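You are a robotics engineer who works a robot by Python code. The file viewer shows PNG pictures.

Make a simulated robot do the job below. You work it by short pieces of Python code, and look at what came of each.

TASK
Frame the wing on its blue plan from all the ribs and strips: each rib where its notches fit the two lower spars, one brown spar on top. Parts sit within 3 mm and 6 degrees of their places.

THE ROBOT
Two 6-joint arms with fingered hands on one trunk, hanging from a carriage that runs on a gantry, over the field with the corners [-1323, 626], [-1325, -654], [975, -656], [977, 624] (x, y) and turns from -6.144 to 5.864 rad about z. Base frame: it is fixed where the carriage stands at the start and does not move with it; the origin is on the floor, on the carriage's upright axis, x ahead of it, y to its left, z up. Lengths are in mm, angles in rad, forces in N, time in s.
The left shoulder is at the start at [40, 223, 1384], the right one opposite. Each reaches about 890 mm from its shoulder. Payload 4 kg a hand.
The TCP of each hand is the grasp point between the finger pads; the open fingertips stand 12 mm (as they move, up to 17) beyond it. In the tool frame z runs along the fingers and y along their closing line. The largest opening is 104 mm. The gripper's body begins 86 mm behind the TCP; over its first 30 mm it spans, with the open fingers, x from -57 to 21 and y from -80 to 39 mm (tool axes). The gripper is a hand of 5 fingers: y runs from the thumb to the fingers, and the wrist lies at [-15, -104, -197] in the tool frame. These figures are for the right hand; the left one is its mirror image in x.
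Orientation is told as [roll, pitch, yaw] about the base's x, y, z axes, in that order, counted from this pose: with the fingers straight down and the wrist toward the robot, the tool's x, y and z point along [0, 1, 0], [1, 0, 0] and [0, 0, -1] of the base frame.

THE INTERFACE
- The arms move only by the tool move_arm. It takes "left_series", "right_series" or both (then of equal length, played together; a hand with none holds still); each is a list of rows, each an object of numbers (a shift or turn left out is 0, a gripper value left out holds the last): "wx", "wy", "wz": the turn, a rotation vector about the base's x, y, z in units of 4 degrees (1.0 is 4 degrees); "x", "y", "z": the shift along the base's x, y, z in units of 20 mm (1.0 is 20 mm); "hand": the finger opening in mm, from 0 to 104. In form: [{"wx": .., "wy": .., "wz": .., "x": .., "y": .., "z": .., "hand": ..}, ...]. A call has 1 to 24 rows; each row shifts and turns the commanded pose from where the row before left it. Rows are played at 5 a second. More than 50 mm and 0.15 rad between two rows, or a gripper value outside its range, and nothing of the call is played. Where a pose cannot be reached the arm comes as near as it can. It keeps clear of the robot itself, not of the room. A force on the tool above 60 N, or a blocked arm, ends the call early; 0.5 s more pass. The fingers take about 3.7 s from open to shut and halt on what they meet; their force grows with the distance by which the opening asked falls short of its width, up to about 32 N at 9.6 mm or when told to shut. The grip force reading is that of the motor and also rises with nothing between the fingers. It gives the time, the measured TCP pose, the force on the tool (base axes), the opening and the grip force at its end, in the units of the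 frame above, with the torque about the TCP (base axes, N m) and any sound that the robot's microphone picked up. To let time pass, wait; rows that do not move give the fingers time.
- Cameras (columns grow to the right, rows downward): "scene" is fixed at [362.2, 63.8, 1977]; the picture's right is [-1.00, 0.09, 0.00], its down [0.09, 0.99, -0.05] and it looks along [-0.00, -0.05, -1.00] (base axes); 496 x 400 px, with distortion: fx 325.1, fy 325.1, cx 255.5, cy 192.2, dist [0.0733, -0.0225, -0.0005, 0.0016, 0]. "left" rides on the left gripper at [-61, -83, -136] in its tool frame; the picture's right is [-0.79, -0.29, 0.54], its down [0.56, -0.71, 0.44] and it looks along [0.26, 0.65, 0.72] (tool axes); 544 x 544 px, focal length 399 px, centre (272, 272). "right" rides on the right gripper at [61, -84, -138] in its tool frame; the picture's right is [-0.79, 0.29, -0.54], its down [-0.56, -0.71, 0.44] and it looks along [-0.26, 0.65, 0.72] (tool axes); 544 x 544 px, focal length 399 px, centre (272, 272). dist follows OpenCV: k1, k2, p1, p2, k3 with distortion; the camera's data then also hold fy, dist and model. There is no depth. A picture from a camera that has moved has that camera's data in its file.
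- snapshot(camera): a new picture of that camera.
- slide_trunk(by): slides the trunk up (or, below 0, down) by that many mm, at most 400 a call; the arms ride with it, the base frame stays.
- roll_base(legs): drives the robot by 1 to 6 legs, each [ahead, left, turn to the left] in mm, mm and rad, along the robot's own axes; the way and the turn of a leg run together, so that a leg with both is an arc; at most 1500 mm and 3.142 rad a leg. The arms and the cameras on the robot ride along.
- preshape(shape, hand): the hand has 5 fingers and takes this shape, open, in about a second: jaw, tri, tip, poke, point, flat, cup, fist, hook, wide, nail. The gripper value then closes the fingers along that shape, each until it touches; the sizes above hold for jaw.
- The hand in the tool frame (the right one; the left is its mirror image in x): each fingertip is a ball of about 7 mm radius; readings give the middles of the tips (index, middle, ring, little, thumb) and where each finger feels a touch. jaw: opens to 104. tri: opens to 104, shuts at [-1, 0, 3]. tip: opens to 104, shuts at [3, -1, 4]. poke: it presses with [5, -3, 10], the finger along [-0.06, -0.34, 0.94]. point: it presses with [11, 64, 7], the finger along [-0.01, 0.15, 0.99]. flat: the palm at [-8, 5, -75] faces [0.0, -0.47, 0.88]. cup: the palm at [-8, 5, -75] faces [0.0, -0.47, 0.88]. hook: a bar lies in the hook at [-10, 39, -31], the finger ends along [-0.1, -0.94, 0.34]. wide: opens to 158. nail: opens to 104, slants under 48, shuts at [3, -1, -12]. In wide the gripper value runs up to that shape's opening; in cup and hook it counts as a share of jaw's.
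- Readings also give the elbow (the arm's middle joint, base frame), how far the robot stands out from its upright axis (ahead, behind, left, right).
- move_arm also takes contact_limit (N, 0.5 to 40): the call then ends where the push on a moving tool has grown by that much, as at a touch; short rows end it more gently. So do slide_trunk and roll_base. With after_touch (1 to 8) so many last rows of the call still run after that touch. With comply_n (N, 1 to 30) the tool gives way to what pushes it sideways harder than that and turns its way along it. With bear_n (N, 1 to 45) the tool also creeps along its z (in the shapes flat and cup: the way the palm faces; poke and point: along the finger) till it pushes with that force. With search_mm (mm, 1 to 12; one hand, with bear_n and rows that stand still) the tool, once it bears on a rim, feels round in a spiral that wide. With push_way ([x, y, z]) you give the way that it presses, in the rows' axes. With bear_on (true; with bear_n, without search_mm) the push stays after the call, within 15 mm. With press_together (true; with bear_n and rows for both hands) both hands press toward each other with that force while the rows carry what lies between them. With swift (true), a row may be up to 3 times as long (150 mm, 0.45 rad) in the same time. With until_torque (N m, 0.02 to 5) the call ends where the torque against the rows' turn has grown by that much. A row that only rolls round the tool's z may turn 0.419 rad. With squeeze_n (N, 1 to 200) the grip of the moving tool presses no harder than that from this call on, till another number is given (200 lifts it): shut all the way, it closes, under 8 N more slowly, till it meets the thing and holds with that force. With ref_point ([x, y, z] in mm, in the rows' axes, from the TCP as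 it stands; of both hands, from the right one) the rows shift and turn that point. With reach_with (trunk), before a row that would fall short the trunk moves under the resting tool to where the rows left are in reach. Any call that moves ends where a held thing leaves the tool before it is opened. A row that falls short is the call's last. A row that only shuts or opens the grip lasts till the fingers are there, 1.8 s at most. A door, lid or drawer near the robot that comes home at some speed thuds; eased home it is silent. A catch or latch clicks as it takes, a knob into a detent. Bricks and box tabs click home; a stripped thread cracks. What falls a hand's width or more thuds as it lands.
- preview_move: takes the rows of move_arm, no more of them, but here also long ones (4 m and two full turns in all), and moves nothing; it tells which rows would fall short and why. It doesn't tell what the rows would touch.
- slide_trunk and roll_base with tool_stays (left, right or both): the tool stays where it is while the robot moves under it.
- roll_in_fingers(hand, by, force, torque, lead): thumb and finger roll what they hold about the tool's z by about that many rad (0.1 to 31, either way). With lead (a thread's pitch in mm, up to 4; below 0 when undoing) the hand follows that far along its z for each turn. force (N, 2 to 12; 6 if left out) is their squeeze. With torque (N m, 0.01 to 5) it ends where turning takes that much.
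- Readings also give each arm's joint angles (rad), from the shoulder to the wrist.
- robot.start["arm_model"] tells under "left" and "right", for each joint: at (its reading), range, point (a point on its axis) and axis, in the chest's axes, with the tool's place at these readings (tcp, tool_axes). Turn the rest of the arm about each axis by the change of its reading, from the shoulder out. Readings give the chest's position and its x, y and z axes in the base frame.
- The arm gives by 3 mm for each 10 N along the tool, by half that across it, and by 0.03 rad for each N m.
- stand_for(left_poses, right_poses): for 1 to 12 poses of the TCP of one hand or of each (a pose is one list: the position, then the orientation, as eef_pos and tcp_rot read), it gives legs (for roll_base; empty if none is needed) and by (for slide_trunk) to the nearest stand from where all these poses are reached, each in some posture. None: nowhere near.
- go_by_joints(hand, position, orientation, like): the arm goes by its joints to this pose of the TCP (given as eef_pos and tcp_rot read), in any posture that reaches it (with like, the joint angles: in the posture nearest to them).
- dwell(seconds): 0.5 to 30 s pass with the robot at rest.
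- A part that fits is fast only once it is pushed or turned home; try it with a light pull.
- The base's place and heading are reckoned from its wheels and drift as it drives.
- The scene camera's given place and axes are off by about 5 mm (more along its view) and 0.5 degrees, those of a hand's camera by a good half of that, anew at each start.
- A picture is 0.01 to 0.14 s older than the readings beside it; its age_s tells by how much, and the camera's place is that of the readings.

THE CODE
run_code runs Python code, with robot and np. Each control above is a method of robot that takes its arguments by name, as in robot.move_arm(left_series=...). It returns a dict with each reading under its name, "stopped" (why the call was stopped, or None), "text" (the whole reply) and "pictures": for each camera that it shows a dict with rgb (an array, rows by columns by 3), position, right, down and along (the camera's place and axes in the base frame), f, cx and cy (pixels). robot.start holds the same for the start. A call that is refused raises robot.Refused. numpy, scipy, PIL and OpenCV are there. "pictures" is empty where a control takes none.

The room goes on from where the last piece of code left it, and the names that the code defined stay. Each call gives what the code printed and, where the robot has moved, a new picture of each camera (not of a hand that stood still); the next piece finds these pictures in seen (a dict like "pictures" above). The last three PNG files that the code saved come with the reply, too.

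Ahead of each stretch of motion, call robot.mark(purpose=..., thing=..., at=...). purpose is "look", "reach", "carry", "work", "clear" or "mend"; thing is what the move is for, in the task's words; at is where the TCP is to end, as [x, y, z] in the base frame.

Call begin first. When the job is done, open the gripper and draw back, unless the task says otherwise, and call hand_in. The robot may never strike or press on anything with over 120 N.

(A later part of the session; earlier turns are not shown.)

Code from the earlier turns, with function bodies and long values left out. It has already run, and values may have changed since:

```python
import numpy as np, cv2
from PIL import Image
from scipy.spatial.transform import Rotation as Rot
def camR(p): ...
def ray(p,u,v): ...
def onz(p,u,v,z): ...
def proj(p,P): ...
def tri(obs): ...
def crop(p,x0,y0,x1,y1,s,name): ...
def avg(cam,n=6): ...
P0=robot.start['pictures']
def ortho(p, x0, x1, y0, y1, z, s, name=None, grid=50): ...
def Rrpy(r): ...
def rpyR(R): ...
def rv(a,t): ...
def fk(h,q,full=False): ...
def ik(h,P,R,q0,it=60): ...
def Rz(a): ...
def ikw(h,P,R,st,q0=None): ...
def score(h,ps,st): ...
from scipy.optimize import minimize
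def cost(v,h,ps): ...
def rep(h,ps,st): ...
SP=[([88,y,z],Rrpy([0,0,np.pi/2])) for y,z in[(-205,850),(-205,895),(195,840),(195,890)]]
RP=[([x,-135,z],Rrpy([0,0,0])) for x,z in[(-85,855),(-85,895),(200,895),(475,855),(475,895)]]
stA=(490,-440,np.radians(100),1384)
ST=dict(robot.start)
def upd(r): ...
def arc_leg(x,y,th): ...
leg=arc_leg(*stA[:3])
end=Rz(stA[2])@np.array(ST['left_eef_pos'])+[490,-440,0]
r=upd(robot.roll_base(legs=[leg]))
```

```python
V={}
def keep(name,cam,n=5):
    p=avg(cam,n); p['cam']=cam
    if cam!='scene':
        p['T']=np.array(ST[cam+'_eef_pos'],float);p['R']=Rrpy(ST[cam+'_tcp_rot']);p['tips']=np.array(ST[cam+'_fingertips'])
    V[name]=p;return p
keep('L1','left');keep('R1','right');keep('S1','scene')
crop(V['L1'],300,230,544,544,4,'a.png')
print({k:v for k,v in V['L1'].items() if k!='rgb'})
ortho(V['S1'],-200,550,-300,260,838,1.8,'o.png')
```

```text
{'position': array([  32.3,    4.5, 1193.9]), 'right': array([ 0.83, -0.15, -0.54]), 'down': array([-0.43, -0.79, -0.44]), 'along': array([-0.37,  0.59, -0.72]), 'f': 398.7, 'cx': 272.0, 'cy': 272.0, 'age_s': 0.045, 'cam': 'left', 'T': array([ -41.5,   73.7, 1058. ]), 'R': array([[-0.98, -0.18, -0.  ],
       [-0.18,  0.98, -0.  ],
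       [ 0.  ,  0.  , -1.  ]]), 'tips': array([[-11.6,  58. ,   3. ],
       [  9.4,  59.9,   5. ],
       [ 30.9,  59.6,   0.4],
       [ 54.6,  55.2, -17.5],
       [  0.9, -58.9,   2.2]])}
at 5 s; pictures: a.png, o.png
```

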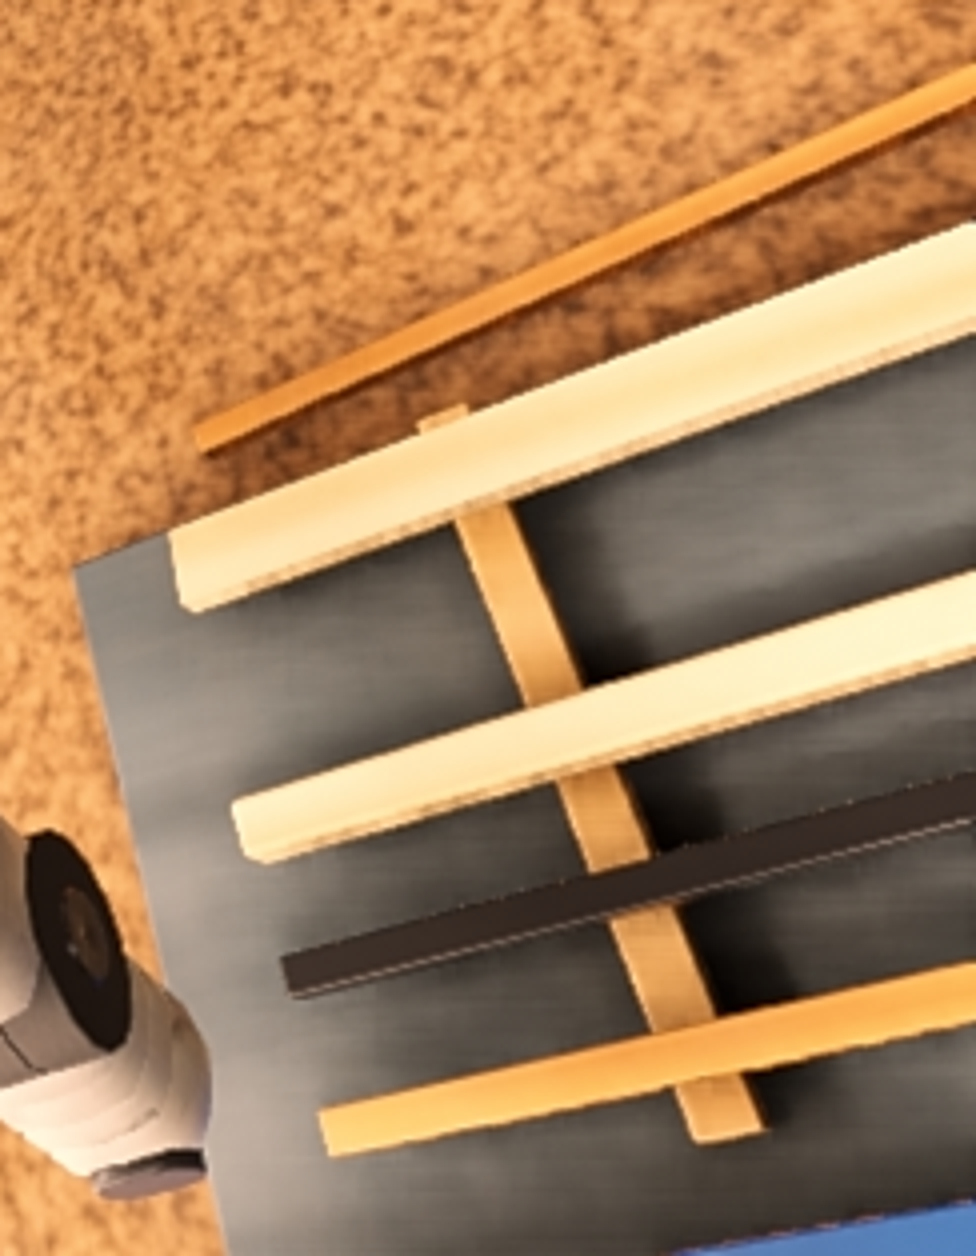

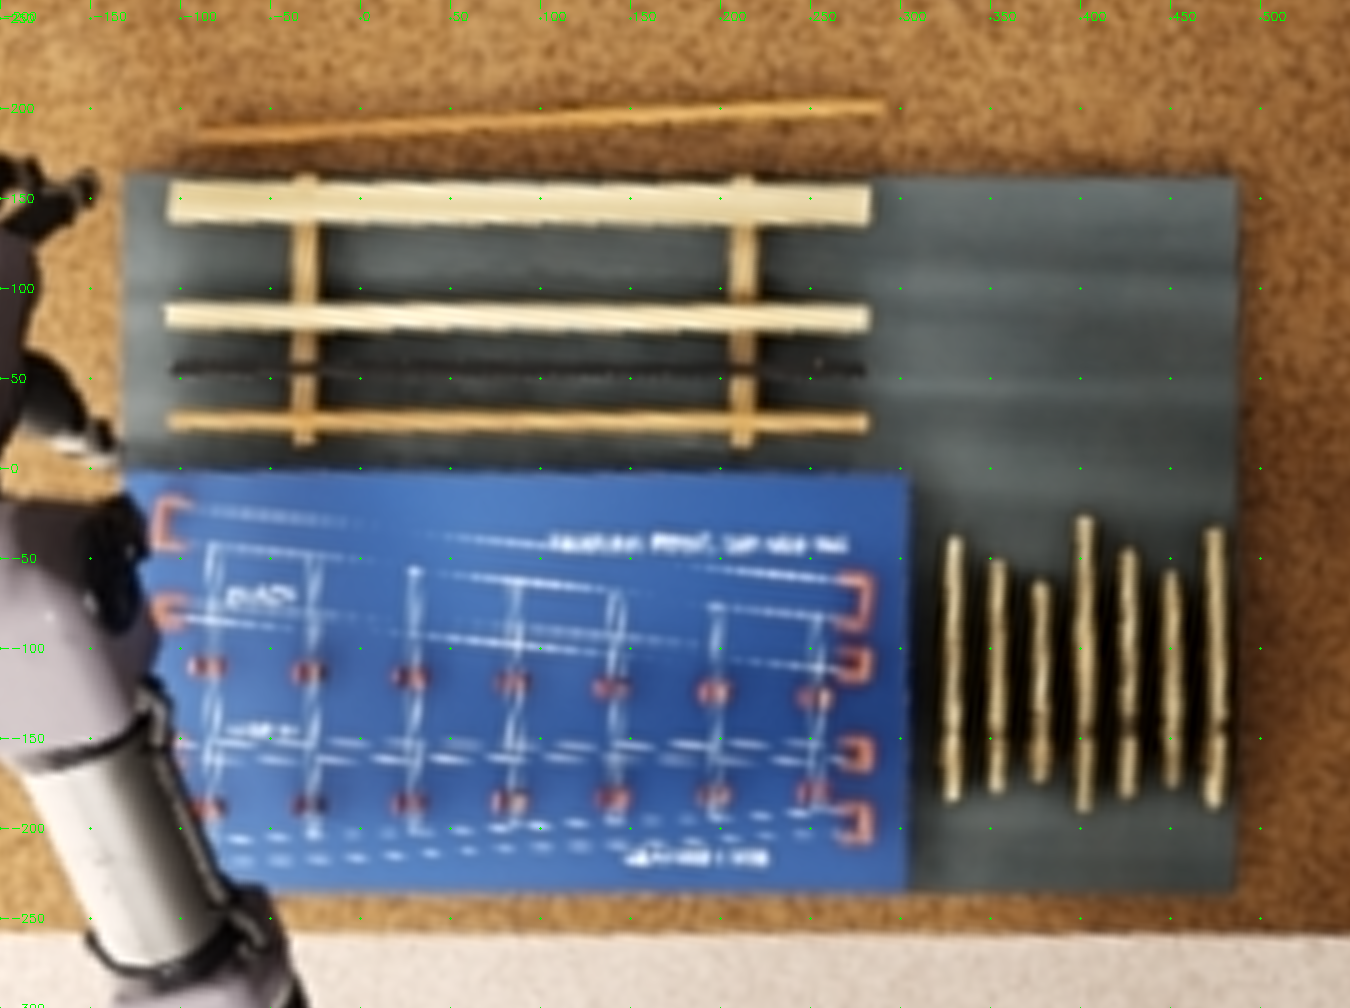

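```python
np.set_printoptions(precision=3,suppress=True,linewidth=170)
CAM={}
for h,n in[('left','L1'),('right','R1')]:
    ts=[];Rs=[]
    for p,T,R in[(V[n],V[n]['T'],V[n]['R']),(P0[h],np.array(robot.start[h+'_eef_pos']),Rrpy(robot.start[h+'_tcp_rot']))]:
        ts.append(R.T@(p['position']-T));Rs.append(R.T@camR(p))
    print(h,ts,Rs)
    CAM[h]=(np.mean(ts,0),Rot.from_matrix(np.mean(Rs,0)).as_matrix())
def vcam(h,T,R):
    t,Rc=CAM[h];M=R@Rc
    return dict(position=T+R@t,right=M[:,0],down=M[:,1],along=M[:,2],f=398.7,cx=272.,cy=272.)
freeL=np.array([[0,0],[544,0],[544,544],[345,544],[335,470],[295,390],[290,250],[185,165],[0,200]],np.float32)
freeR=freeL.copy();freeR[:,0]=544-freeR[:,0]
def stand(): 
    c=ST['chest position'];return (c[0],c[1],np.arctan2(ST['chest axes'][0][1],ST['chest axes'][0][0]),c[2])
def viewcost(v,h,pts,st,q0,zmin,verb=False):
    T=v[:3]*100;R=Rrpy(v[3:]*0.3);c=vcam(h,T,R)
    dep=(pts-c['position'])@c['along']
    if dep.min()<20: return 1e3-dep.min()
    uv=proj(c,pts);fr=freeL if h=='left' else freeR
    out=sum(max(0,10-cv2.pointPolygonTest(fr,(float(a),float(b)),True)) for a,b in uv)
    du=proj(c,pts+[1,0,0])-uv;dv=proj(c,pts+[0,1,0])-uv
    res=np.sqrt(np.abs(du[:,0]*dv[:,1]-du[:,1]*dv[:,0]))
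    q,e,m,s,el=ikw(h,T,R,st,q0)
    if verb: print(T,v[3:]*0.3,'cam',c['position'],'\nuv',uv.round().tolist(),'res',res,'\nq',q,e,m,s)
    return out*0.02-res.min()-0.3*res.mean()+(10*e+1 if e>2e-3 else 0)+5*max(0,0.15-m)+5*max(0,0.12-s)+0.05*max(0,zmin-T[2])
def bestview(h,pts,T0,r0,q0=None,zmin=920,st=None,n=700):
    st=st or stand();pts=np.array(pts,float);v0=np.r_[np.array(T0)/100,np.array(r0)/0.3]
    for k in range(2):
        r=minimize(viewcost,v0,args=(h,pts,st,q0,zmin),method='Nelder-Mead',options=dict(maxfev=n,initial_simplex=np.vstack([v0,v0+0.5*np.eye(6)])));v0=r.x
    print('cost',viewcost(r.x,h,pts,st,q0,zmin,True));return r.x[:3]*100,r.x[3:]*0.3
pts=[[-118,-222,838],[-118,-15,838],[285,-210,838],[285,-55,838],[-108,26,845],[283,26,845]]
a=bestview('left',pts,[0,-130,1000],[0,0.5,1.7])
pts=[[-118,-222,838],[-118,-15,838],[100,-210,838],[100,-55,838],[-108,26,845]]
a=bestview('left',pts,[-60,-130,960],[0,0.5,1.7])
pts=[[-118,-222,838],[-118,-15,838],[285,-210,838],[285,-55,838],[283,26,845],[283,150,845]]
b=bestview('right',pts,[400,0,980],[0,0.2,3.1])
```

```text
left [array([ -60.31 ,  -81.126, -135.96 ]), array([ -59.583,  -82.694, -134.077])] [array([[-0.789,  0.559,  0.256],
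       [-0.289, -0.705,  0.648],
       [ 0.543,  0.437,  0.717]]), array([[-0.789,  0.559,  0.255],
       [-0.288, -0.704,  0.65 ],
       [ 0.542,  0.439,  0.716]])]
right [array([  63.086,  -83.017, -135.52 ]), array([  61.077,  -85.124, -137.846])] [array([[-0.788, -0.56 , -0.257],
       [ 0.291, -0.706,  0.645],
       [-0.543,  0.433,  0.719]]), array([[-0.789, -0.558, -0.255],
       [ 0.289, -0.705,  0.647],
       [-0.541,  0.437,  0.718]])]
[ -76.56  -204.425 1003.931] [-0.913  1.351  2.519] cam [-206.002 -197.842 1112.255] 
uv [[145.0, 162.0], [409.0, 21.0], [323.0, 424.0], [424.0, 365.0], [467.0, 10.0], [479.0, 337.0]] res [1.516 1.429 0.554 0.541 1.388 0.538] 
q [-0.47   1.408  0.     1.38   2.389 -1.198  0.995] 2.60275138176896e-07 0.47308558578727 0.12000699842917664
cost -0.8362782088815528
[-102.387 -174.358  956.471] [-0.315  0.695  1.287] cam [ -79.174 -148.68  1121.803] 
uv [[305.0, 388.0], [121.0, 164.0], [534.0, 178.0], [392.0, 10.0], [91.0, 107.0]] res [1.41  1.384 1.436 1.415 1.415] 
q [ 0.227  0.795  0.     1.446  0.988 -1.857 -0.309] 9.48817504486952e-07 0.1499998412971788 0.2481929515221419
cost -1.807664666876781
[405.822 149.038 999.489] [-0.08  -0.045  3.564] cam [ 517.67   119.505 1126.854] 
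uv [[256.0, 30.0], [327.0, 132.0], [10.0, 10.0], [107.0, 150.0], [163.0, 219.0], [241.0, 331.0]] res [0.396 0.395 0.979 0.974 0.973 0.969] 
q [ 0.783 -0.251  0.     1.079  0.535 -1.816 -1.516] 1.3154407945348688e-05 0.15000010140043052 0.2989859800839794
cost -0.6292692263043063
at 5 s; pictures: none, as the robot has not moved
```

```python
CMD={h:[np.array(ST[h+'_eef_pos'],float),Rrpy(ST[h+'_tcp_rot'])] for h in['left','right']}
def meas(h): return np.array(ST[h+'_eef_pos'],float),Rrpy(ST[h+'_tcp_rot'])
def row(dP,dR,hand=None):
    w=np.degrees(Rot.from_matrix(dR).as_rotvec())/4
    d=dict(x=dP[0]/20,y=dP[1]/20,z=dP[2]/20,wx=w[0],wy=w[1],wz=w[2])
    if hand is not None:d['hand']=hand
    return {k:float(v) for k,v in d.items()}
def mkrows(h,wps,step=30,astep=0.1):
    P,R=CMD[h];rows=[];poses=[]
    for w in wps:
        P1=np.array(w[0],float);R1=R if w[1] is None else w[1];hand=w[2] if len(w)>2 else None;s=w[3] if len(w)>3 else step
        rvv=Rot.from_matrix(R1@R.T).as_rotvec()
        n=max(1,int(np.ceil(max(np.linalg.norm(P1-P)/s,np.linalg.norm(rvv)/astep)-1e-6)))
        for i in range(n):
            rows.append(row((P1-P)/n,Rot.from_rotvec(rvv/n).as_matrix(),hand));poses.append((P+(P1-P)*(i+1)/n,Rot.from_rotvec(rvv*(i+1)/n).as_matrix()@R))
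        P,R=P1,R1
    return rows,poses
def show(h,r):
    print('t',r['clock'],'stopped:',r['stopped'],'| pos',r[h+'_eef_pos'],'rot',r[h+'_tcp_rot'],'| cmd',CMD[h][0].round(1),rpyR(CMD[h][1]).round(4))
    print('  F',r[h+'_contact_force'],'T',r[h+'_torque'],'open',r[h+'_opening'],'grip',r[h+'_finger_force'],'\n  tips',r[h+'_fingertips'],'\n  q',r[h+'_joint angles'],'chest',r['chest position'])
    known=('clock','left_eef','left_tcp','left_cont','left_torq','left_open','left_finger_f','left_shape','left_fingertips','left_joint','left_elb','trunk tr','robot x','stands','chest')
    for l in r['text'].split('\n'):
        if not l.replace('right_','left_').startswith(known): print('  >',l)
def move(h,wps,step=30,astep=0.1,**kw):
    rows,poses=mkrows(h,wps,step,astep)
    r=upd(robot.move_arm(**{h+'_series':rows},**kw))
    CMD[h]=list(poses[-1]) if not r['stopped'] else list(meas(h))
    show(h,r);return r
def prev(h,wps,step=30,astep=0.1):
    rows,poses=mkrows(h,wps,step,astep);print(len(rows),'rows:',robot.preview_move(**{h+'_series':rows})['text'])
def mark(p,t,at): robot.mark(purpose=p,thing=t,at=[round(float(v),1) for v in at])
pts=[[80,-222,838],[80,-15,838],[290,-215,838],[290,-55,838],[285,26,845],[285,60,845]]
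b=bestview('left',pts,[100,-150,970],[-0.3,0.69,1.29])
prev('left',[(a[0],Rrpy(a[1]),20)])
prev('left',[(a[0],Rrpy(a[1]),20),(b[0],Rrpy(b[1]))])
print(seen['left']['position'],V['L1']['position'],r['pictures'].keys())
if 'left' in r['pictures']: print(r['pictures']['left']['position'])
```

```text
[  62.585 -155.84  1010.205] [-0.424  0.666  1.57 ] cam [  61.769 -129.014 1176.976] 
uv [[311.0, 393.0], [231.0, 164.0], [534.0, 302.0], [469.0, 132.0], [435.0, 45.0], [422.0, 10.0]] res [1.196 1.151 1.128 1.096 1.103 1.096] 
q [ 0.018  0.834  0.     2.027  1.227 -1.791  0.523] 3.992663776355128e-06 0.21611431757075583 0.2248263497827262
cost -1.4348024815724711
10 rows: every row is in reach
left fingertips at the last pose, as now bent (base frame): [[-80.0, -134.0, 920.0], [-100.0, -132.0, 913.0], [-121.0, -128.0, 911.0], [-147.0, -117.0, 921.0], [-116.0, -219.0, 993.0]]
16 rows: every row is in reach
left fingertips at the last pose, as now bent (base frame): [[73.0, -108.0, 976.0], [54.0, -114.0, 968.0], [33.0, -117.0, 964.0], [4.0, -116.0, 972.0], [62.0, -203.0, 1045.0]]
[  32.3    4.5 1193.9] [  32.3    4.5 1193.9] dict_keys([])
at 5 s; pictures: scene
```

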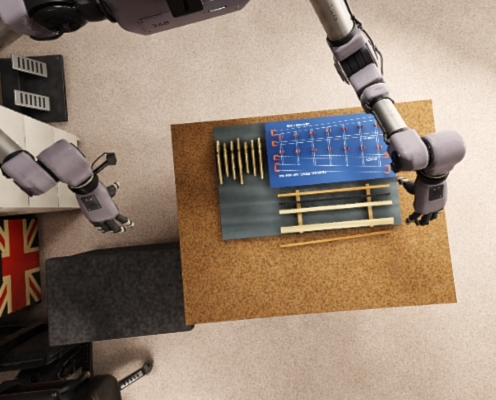

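```python
mark('look','blue plan',a[0])
r=upd(robot.preshape(shape='tri',hand='left'));show('left',r)
r=move('left',[(a[0],Rrpy(a[1]),18)],step=25)
def keep(name,cam,n=5):
    p=avg(cam,n); p['cam']=cam
    if cam!='scene':
        p['T']=np.array(ST[cam+'_eef_pos'],float);p['R']=Rrpy(ST[cam+'_tcp_rot']);p['tips']=np.array(ST[cam+'_fingertips'])
        print(name,'cam in tool',p['R'].T@(p['position']-p['T']))
    V[name]=p;return p
keep('L2','left');crop(V['L2'],0,0,544,544,2.5,'a.png')
ortho(V['L2'],-150,170,-250,60,838,4,'o.png')
```

```text
t 5.6 stopped: None | pos [-41.0, 73.5, 1057.8] rot [0.001, 0.0, 1.748] | cmd [ -41.5   73.7 1058. ] [0.001 0.    1.748]
  F [0.9, 0.1, 0.5] T [-0.03, -0.02, -0.02] open 103.9 grip 0.0 
  tips [[-11.6, 58.0, 3.0], [9.4, 59.9, 5.0], [26.2, -6.8, -52.3], [42.2, -9.8, -56.8], [0.9, -58.9, 2.2]] 
  q [0.466, 0.452, 0.0, 1.642, 0.449, -1.456, 0.031] chest [480.4, -435.4, 1383.1]
t 8.3 stopped: None | pos [-100.6, -174.0, 956.9] rot [-0.322, 0.692, 1.283] | cmd [-102.4 -174.4  956.5] [-0.316  0.695  1.287]
  F [0.1, 1.0, 1.2] T [0.0, -0.01, -0.01] open 17.2 grip 0.1 
  tips [[-6.3, 15.7, 3.8], [9.8, 15.5, 3.6], [25.6, -6.9, -54.1], [42.4, -9.9, -61.5], [-0.3, -17.0, 2.7]] 
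  q [0.223, 0.796, 0.0, 1.449, 0.995, -1.857, -0.307] chest [480.4, -435.3, 1383.1]
  > left joints allow a turn about the tool's z of: [0.349, -1.396]
L2 cam in tool [ -61.413  -82.405 -135.754]
at 8 s; pictures: scene, left, a.png, o.png
```

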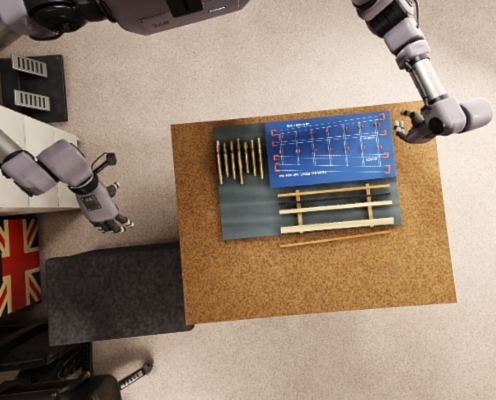

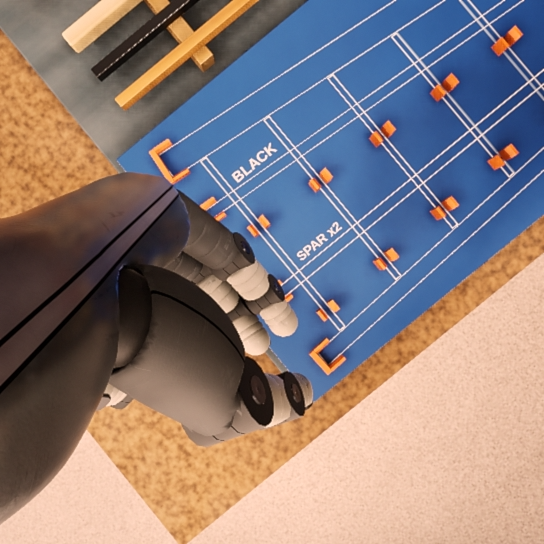

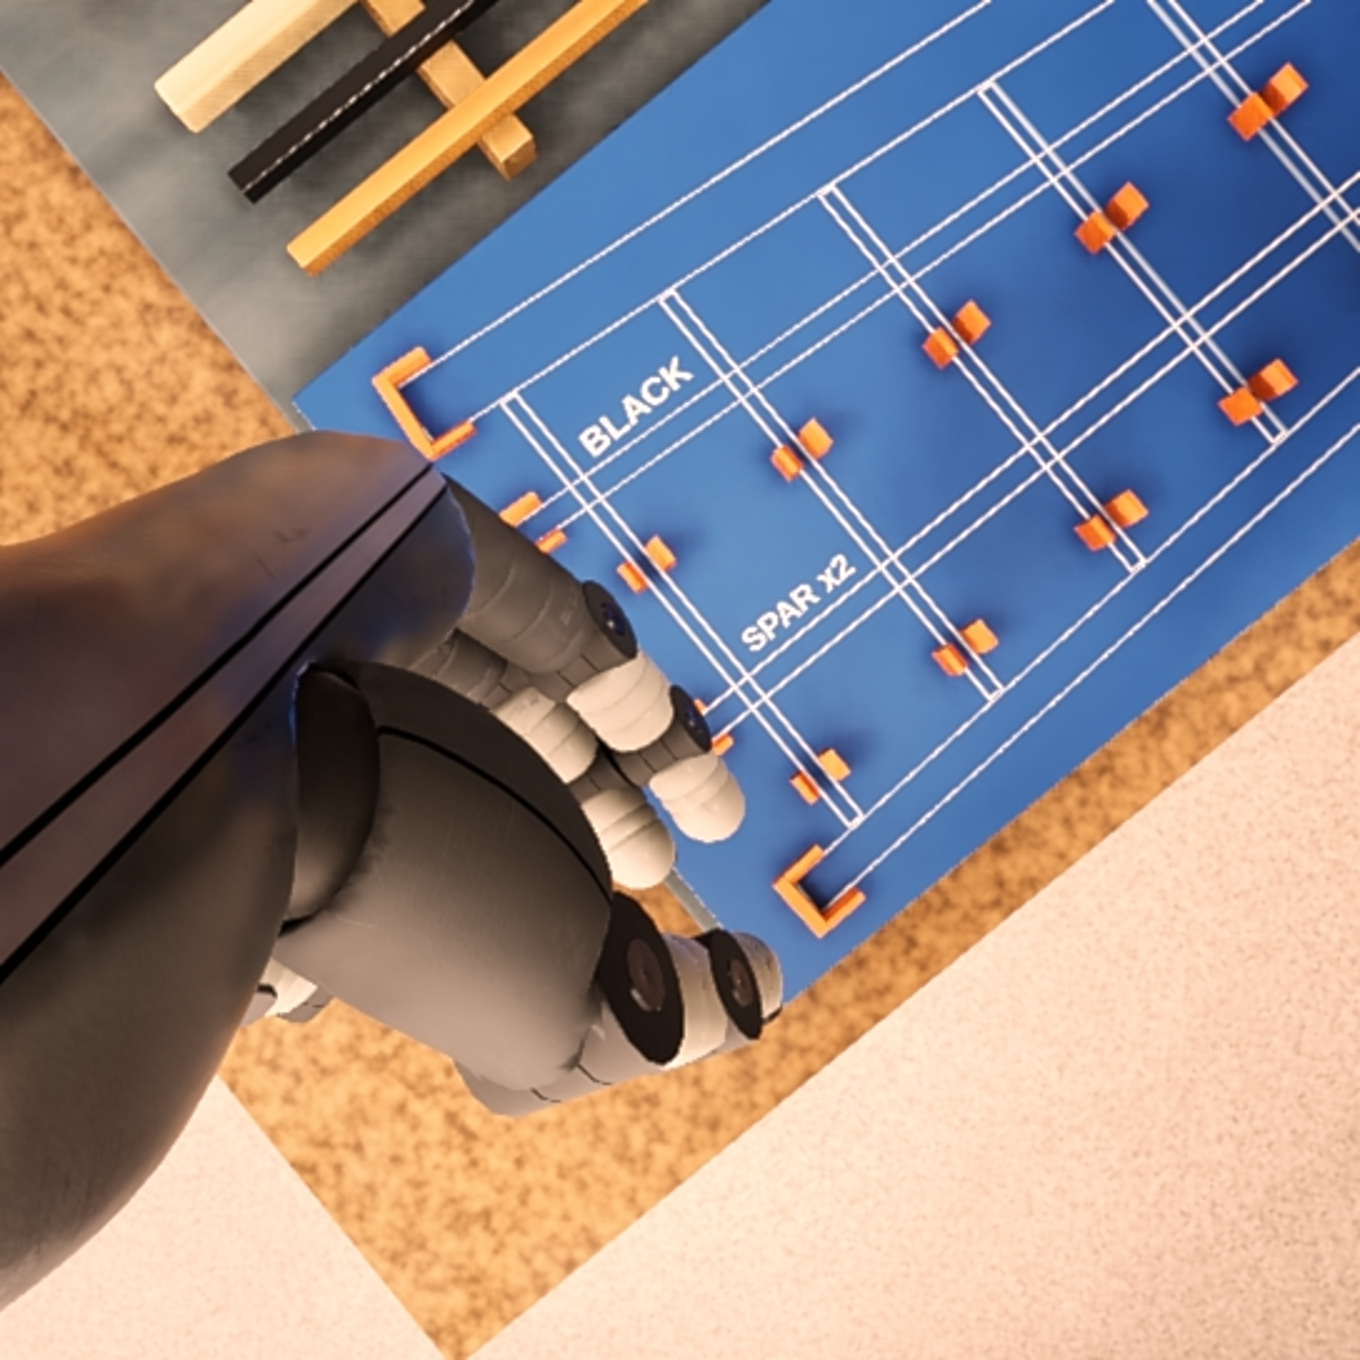

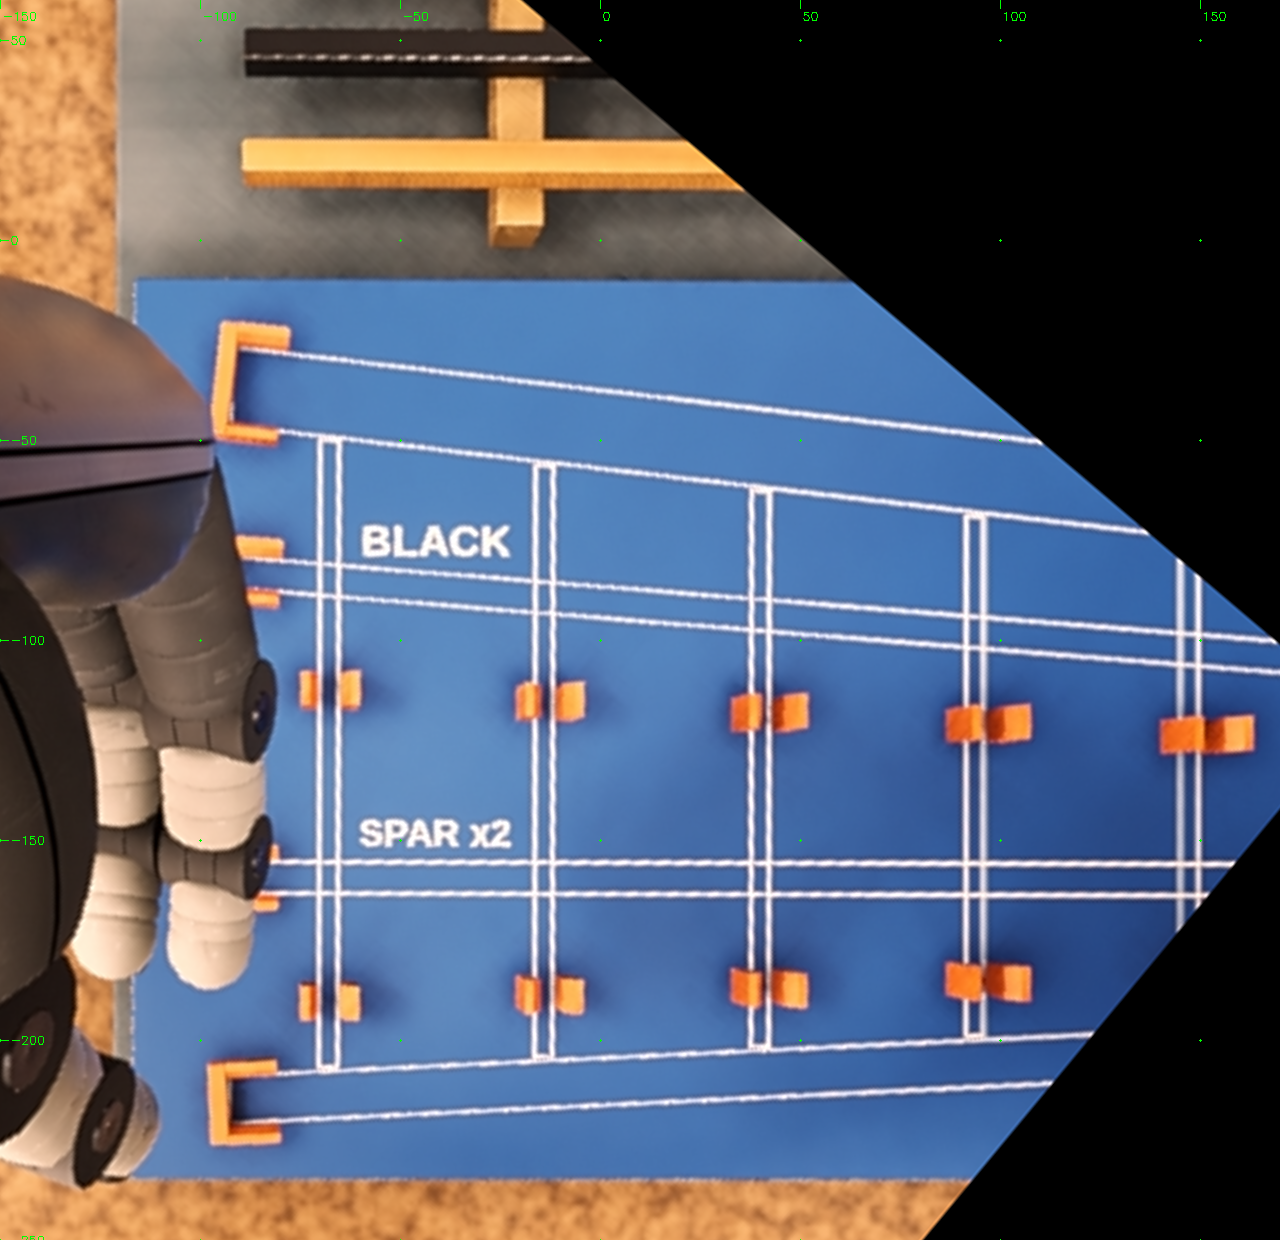

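```python
keep('S2','scene',8)
freeL=np.array([[0,0],[544,0],[544,544],[40,544],[110,420],[200,455],[320,420],[305,310],[255,235],[175,168],[0,205]],np.float32)
pts=[[95,-215,838],[95,-20,838],[290,-218,838],[290,-55,838],[290,20,845],[290,85,845]]
b=bestview('left',pts,[90,-130,980],[-0.4,0.6,1.55],q0=ST['left_joint angles'])
mark('look','blue plan',b[0])
r=move('left',[(b[0],Rrpy(b[1]))],step=25)
keep('L3','left');crop(V['L3'],0,0,544,544,2.5,'a.png')
ortho(V['L3'],30,370,-250,130,838,3.6,'o.png')
```

```text
[ 144.214 -111.539  920.   ] [-0.344  0.704  2.007] cam [ 140.134  -77.087 1085.316] 
uv [[188.0, 492.0], [204.0, 178.0], [502.0, 512.0], [515.0, 249.0], [528.0, 124.0], [533.0, 17.0]] res [1.616 1.611 1.615 1.611 1.656 1.654] 
q [ 0.038  0.302  0.     1.92   0.601 -1.857  0.675] 6.5486163943544454e-06 0.15000602342012237 0.3409530019910284
cost -2.0990165517371837
t 11.0 stopped: None | pos [141.7, -112.7, 920.3] rot [-0.339, 0.697, 2.01] | cmd [ 144.2 -111.5  920. ] [-0.344  0.704  2.006]
  F [0.0, -1.1, -0.3] T [0.04, 0.01, 0.01] open 17.2 grip 0.0 
  tips [[-6.3, 15.7, 3.8], [9.8, 15.5, 3.6], [25.6, -6.9, -54.1], [42.4, -9.9, -61.5], [-0.3, -17.0, 2.7]] 
  q [0.033, 0.305, 0.0, 1.923, 0.597, -1.852, 0.674] chest [480.2, -435.4, 1383.1]
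  > left joints allow a turn about the tool's z of: [1.745, -0.175]
L3 cam in tool [ -62.091  -82.852 -134.807]
at 11 s; pictures: scene, left, a.png, o.png
```

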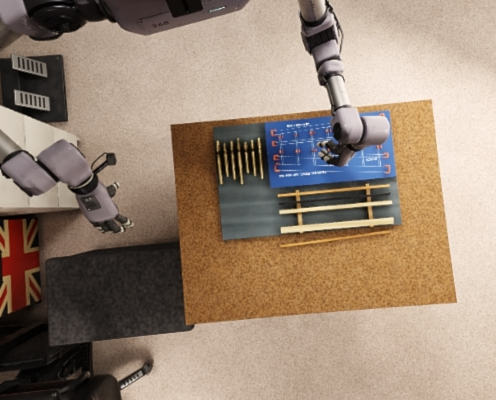

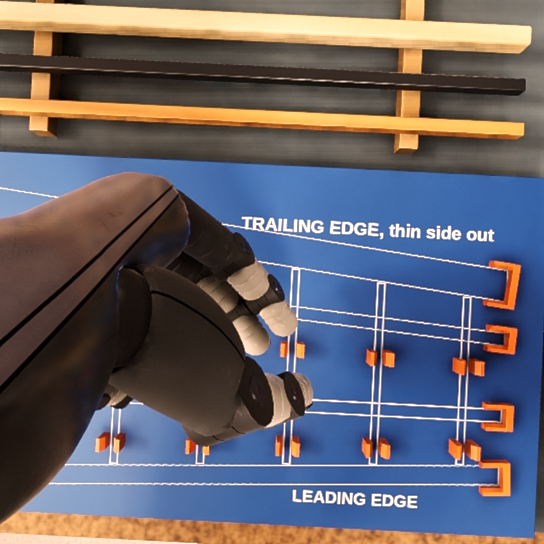

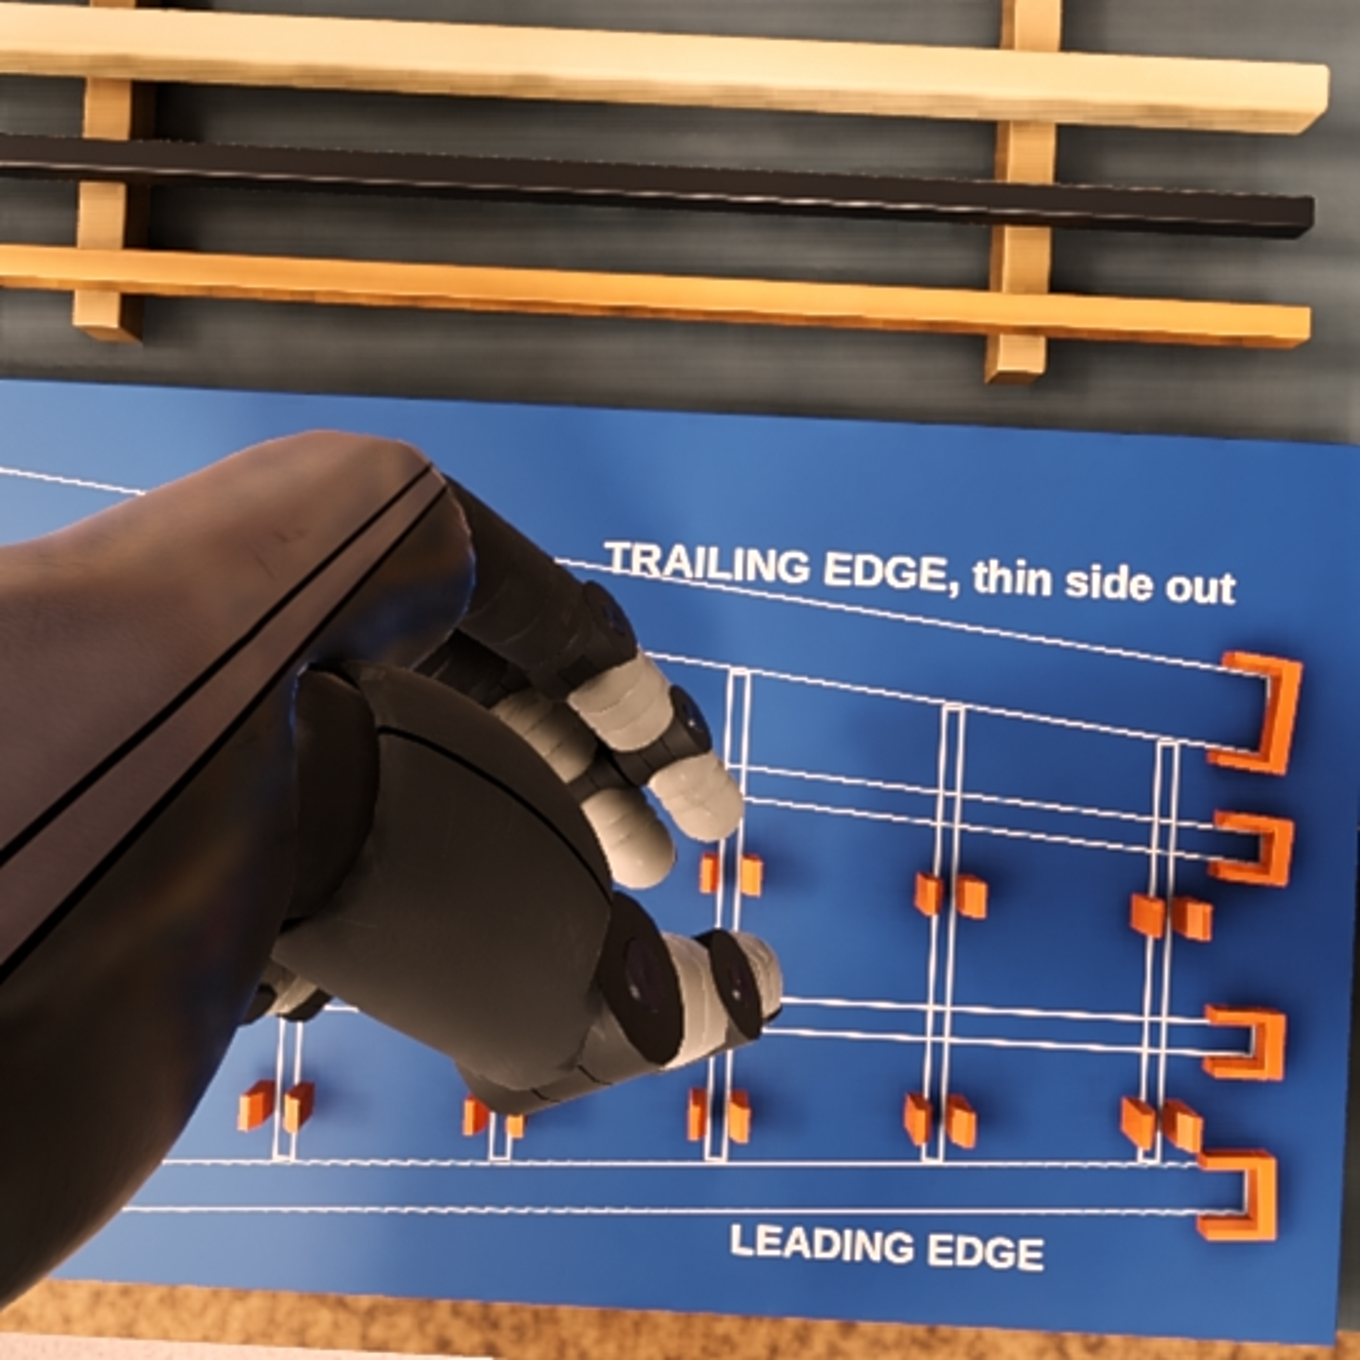

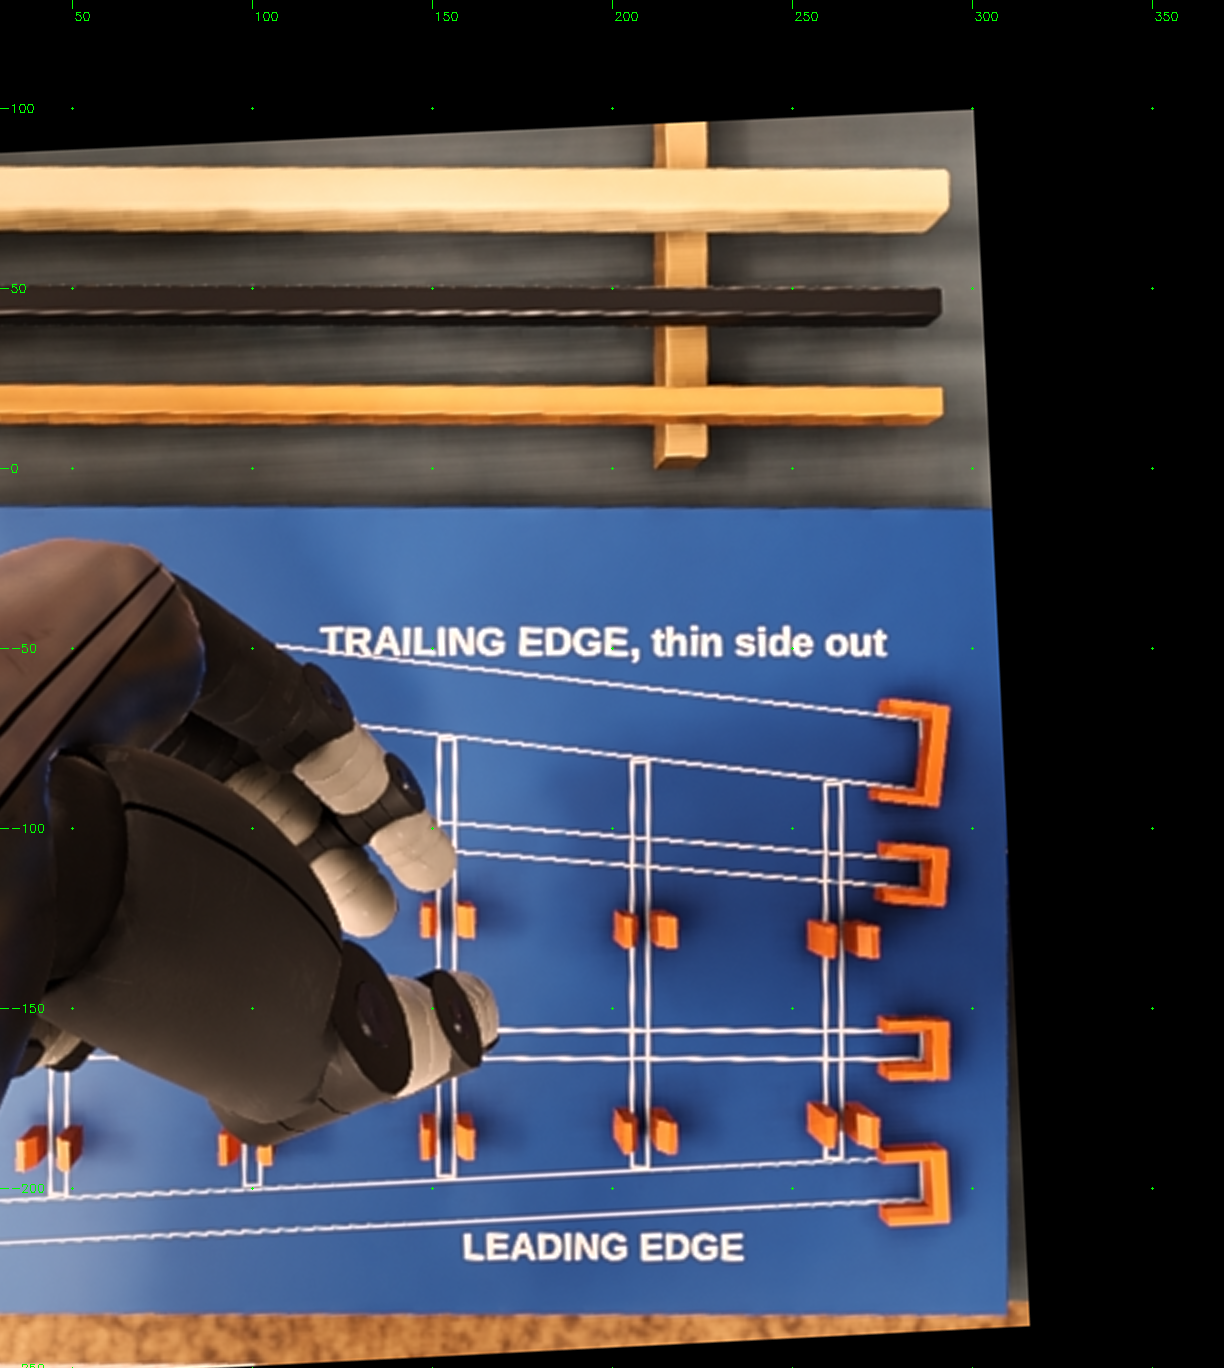

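```python
from scipy.optimize import least_squares
from scipy.ndimage import map_coordinates,gaussian_filter1d
# plan shape: pitch, rib half width, then (v0,slope) of 8 long lines
shape=np.array([55.5,2.4, -52.5,.054,-40.5,.054, -4,0,4,0, 59.4,-.0795,67.4,-.0795, 94,-.116,114.5,-.116])
def plines(sh):
    L=[];ll=sh[2:].reshape(8,2)
    for v0,s in ll: L.append(([-175,v0-175*s,0],[175,v0+175*s,0]))
    for k in range(7):
        for sg in(-1,1):
            u=(k-3)*sh[0]+sg*sh[1];L.append(([u,ll[1,0]+u*ll[1,1],0],[u,ll[6,0]+u*ll[6,1],0]))
    return np.array(L,float)
def p2w(pp,Q): return np.array(Q,float)@Rz(pp[3]).T+pp[:3]
def w2p(pp,Q): return (np.array(Q,float)-pp[:3])@Rz(pp[3])
def corr(p,c):
    M=Rot.from_matrix(camR(p)).as_matrix();q=dict(p);q['position']=np.array(p['position'])+M@c[:3]
    M=M@Rot.from_rotvec(c[3:6]).as_matrix();q['right'],q['down'],q['along']=M.T;return q
def samp(img,uv): return map_coordinates(img,[uv[...,1],uv[...,0]],order=3,mode='nearest')
handL=np.array([[0,208],[130,165],[180,175],[255,235],[290,280],[303,320],[300,365],[320,395],[305,422],[200,452],[170,430],[100,420],[60,475],[0,530]],np.float32)
def ridges(p,pc,pp,sh,w=3,block=None):
    img=np.minimum(p['rgb'][...,0],p['rgb'][...,2]).astype(float);blue=(p['rgb'][...,2]-p['rgb'][...,0]).astype(float)
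    out=[];L=plines(sh);ll=sh[2:].reshape(8,2);ts=np.arange(-w-2,w+2.01,0.25)
    hp=handL.copy()
    if p['cam']=='right':hp[:,0]=544-hp[:,0]
    for i,(A,B) in enumerate(L):
        n=int(np.linalg.norm(B-A)/2.5);Q=A+(B-A)*np.linspace(0,1,n)[:,None]
        if i<8: ok=np.abs((Q[:,0]+sh[0]*3.5)%sh[0]-sh[0]/2)>6
        else: ok=np.abs(Q[:,1:2]-(ll[:,0]+Q[:,0:1]*ll[:,1])).min(1)>3
        Q=Q[ok];W=p2w(pp,Q);uv=proj(pc,W);d=proj(pc,p2w(pp,Q+(B-A)/500))-uv;d/=np.linalg.norm(d,axis=1)[:,None];nn=d[:,::-1]*[1,-1]
        ok=(uv.min(1)>6)&(uv.max(1)<537)&((W-pc['position'])@pc['along']>30)
        ok&=np.array([cv2.pointPolygonTest(hp,(float(a),float(b)),True)<-4 for a,b in uv])
        uv,nn=uv[ok],nn[ok]
        if not len(uv):continue
        G=uv[:,None,:]+ts[None,:,None]*nn[:,None,:];pr=samp(img,G);bl=samp(blue,G)
        for j in range(len(uv)):
            y=gaussian_filter1d(pr[j],2)
            ks=[k for k in range(8,len(ts)-8) if y[k]>=y[k-1] and y[k]>y[k+1] and y[k]-max(y[k-8],y[k+8])>25 and min(bl[j,k-8],bl[j,k+8])>8]
            if not ks:continue
            k=min(ks,key=lambda k:abs(ts[k]));t=ts[k]+0.25*0.5*(y[k-1]-y[k+1])/(y[k-1]-2*y[k]+y[k+1])
            out.append((i,*(uv[j]+t*nn[j])))
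    return np.array(out).reshape(-1,3)
def lineres(pc,A,B,uv):
    # pixel distance of uv from the pictures of the 3D lines A-B (row by row)
    M=camR(pc);n=np.cross((A-pc['position'])@M,(B-pc['position'])@M);n=np.atleast_2d(n)
    x=np.c_[(uv[:,0]-pc['cx'])/pc['f'],(uv[:,1]-pc['cy'])/pc['f'],np.ones(len(uv))]
    return (n*x).sum(1)/np.linalg.norm(n[:,:2],axis=1)*pc['f']
def planres(pc,pp,sh,ob):
    L=plines(sh);i=ob[:,0].astype(int);return lineres(pc,p2w(pp,L[:,0])[i],p2w(pp,L[:,1])[i],ob[:,1:])
X=tri([(V['L2'],*proj(V['L2'],[93.7,-199.2,838])[0]),(V['L3'],*proj(V['L3'],[100,-199.5,838])[0])]);print(X)
PP=np.array([X[0][0],X[0][1]+40.5,X[0][2],-0.003]);OB={};CV={}
def fitview(n,ws=(3,2,1.5),c0=None):
    c=np.zeros(6) if c0 is None else c0.copy();cp=c.copy()
    for w in ws:
        ob=ridges(V[n],corr(V[n],c),PP,shape,w)
        r=least_squares(lambda c:np.r_[planres(corr(V[n],c),PP,shape,ob),(c-cp)/[3,3,3,.01,.01,.01]*0.5],c,loss='soft_l1',f_scale=0.4);c=r.x
    OB[n]=ob;CV[n]=c;print(n,len(ob),'rms',np.sqrt(np.mean(r.fun[:-6]**2)).round(2),c)
for n in['L2','L3']:fitview(n)
def ba_shape(names):
    global shape
    def f(x):
        sh=shape.copy();sh[1:]=x[:17];o=[]
        for k,n in enumerate(names):
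            c=x[17+6*k:23+6*k];o+=[planres(corr(V[n],c),PP,sh,OB[n]),c/[3,3,3,.01,.01,.01]*0.1]
        o.append([(sh[6]+sh[8])*20,(sh[7]+sh[9])*2000]);return np.concatenate(o)
    r=least_squares(f,np.r_[shape[1:],np.concatenate([CV[n] for n in names])],loss='soft_l1',f_scale=0.4,x_scale='jac')
    shape[1:]=r.x[:17]
    for k,n in enumerate(names):CV[n]=r.x[17+6*k:23+6*k];print(n,CV[n][:3],CV[n][3:]*1000)
    print('rms',np.sqrt(np.mean(r.fun**2)),shape[:2],shape[2::2],np.degrees(np.arctan(shape[3::2])))
ba_shape(['L2','L3'])
for n in['L2','L3']:fitview(n,(1.5,),CV[n])
ba_shape(['L2','L3'])
```

```text
(array([  98.514, -201.565,  831.119]), [1.23, 1.23])
L2 879 rms 0.38 [-0.08   2.986 -0.041  0.008  0.002  0.002]
L3 467 rms 0.48 [ 2.596  9.796 -1.472  0.04  -0.008  0.001]
L2 [ 0.059  2.437 -1.043] [5.349 1.292 0.223]
L3 [-0.385  0.223 -1.374] [5.833 1.079 0.698]
rms 0.13574563660174235 [55.5  2.3] [-53.55  -41.448  -4.037   4.037  59.623  67.696  94.673 114.844] [ 2.824  2.833  0.    -0.001 -4.398 -4.401 -6.412 -6.41 ]
L2 878 rms 0.12 [ 0.075  2.455 -1.036  0.005  0.001  0.   ]
L3 493 rms 0.16 [-0.408  0.277 -1.41   0.006  0.001  0.001]
L2 [ 0.074  2.464 -1.037] [5.441 1.238 0.237]
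L3 [-0.449  0.136 -1.396] [5.61  1.281 0.828]
rms 0.136670162708283 [55.5    2.296] [-53.562 -41.464  -4.037   4.037  59.623  67.697  94.673 114.856] [ 2.815  2.824  0.    -0.001 -4.398 -4.4   -6.411 -6.406]
at 11 s; pictures: none, as the robot has not moved
```

```python
k=55/55.5;shape[:2]*=k;shape[2::2]*=k;PP[2]+=3.5
for n in['L2','L3']:CV[n][2]+=1.1
ba_shape(['L2','L3'])
def pcam(n):
    # the view's camera in the plan's frame
    q=corr(V[n],CV[n]);q['position']=w2p(PP,q['position'])
    for a_ in('right','down','along'):q[a_]=Rz(PP[3]).T@q[a_]
    return q
def zoom(p,cu,cv,hw,s,segs=None,hh=None):
    hh=hh or hw;x0,y0=int(cu-hw),int(cv-hh)
    M=np.array([[s,0,(-x0+.5)*s-.5],[0,s,(-y0+.5)*s-.5]],float)
    im=np.ascontiguousarray(np.clip(cv2.warpAffine(np.array(p['rgb'],np.float32),M,(int(2*hw*s),int(2*hh*s)),flags=cv2.INTER_CUBIC),0,255).astype(np.uint8))
    g=10 if s>=4 else 20
    for u in range((x0//g+1)*g,x0+2*hw,g):
        c=int((u-x0+.5)*s);cv2.line(im,(c,0),(c,7),(0,255,0));cv2.putText(im,str(u),(c-10,18),0,0.35,(0,255,0))
    for v in range((y0//g+1)*g,y0+2*hh,g):
        c=int((v-y0+.5)*s);cv2.line(im,(0,c),(7,c),(0,255,0));cv2.putText(im,str(v),(9,c+4),0,0.35,(0,255,0))
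    if segs is not None:
        for A,B in segs:
            if min((np.array([A,B])-p['position'])@p['along'])<20:continue
            uv=(proj(p,[A,B])-[x0-.5,y0-.5])*s-.5
            cv2.line(im,tuple(int(t*16) for t in uv[0]),tuple(int(t*16) for t in uv[1]),(0,255,0),1,cv2.LINE_AA,4)
    return im
def tile(ims,nc,name):
    while len(ims)%nc:ims.append(ims[0]*0)
    Image.fromarray(np.vstack([np.hstack(ims[i:i+nc]) for i in range(0,len(ims),nc)])).save(name)
c2,c3=pcam('L2'),pcam('L3');print(c2['position'],c3['position'])
tile([zoom(c2,100,70,45,7),zoom(c3,505,100,45,7),zoom(c2,190,185,45,7),zoom(c3,485,440,45,7)],2,'a.png')
tile([zoom(V['L1'],360,372,25,12),zoom(V['L1'],372,440,25,12),zoom(V['L3'],520,40,25,12),zoom(V['L2'],326,352,25,12)],2,'b.png')
```

```text
L2 [ 1.347  1.52  -1.916] [5.443 1.24  0.237]
L3 [-0.868  0.854 -2.579] [5.599 1.283 0.829]
rms 0.13669002181009213 [55.     2.275] [-53.079 -41.091  -4.001   4.001  59.086  67.087  93.82  113.821] [ 2.815  2.824  0.    -0.001 -4.398 -4.4   -6.411 -6.406]
[-175.547    9.981  290.866] [ 41.229  81.789 254.762]
at 11 s; pictures: a.png, b.png
```

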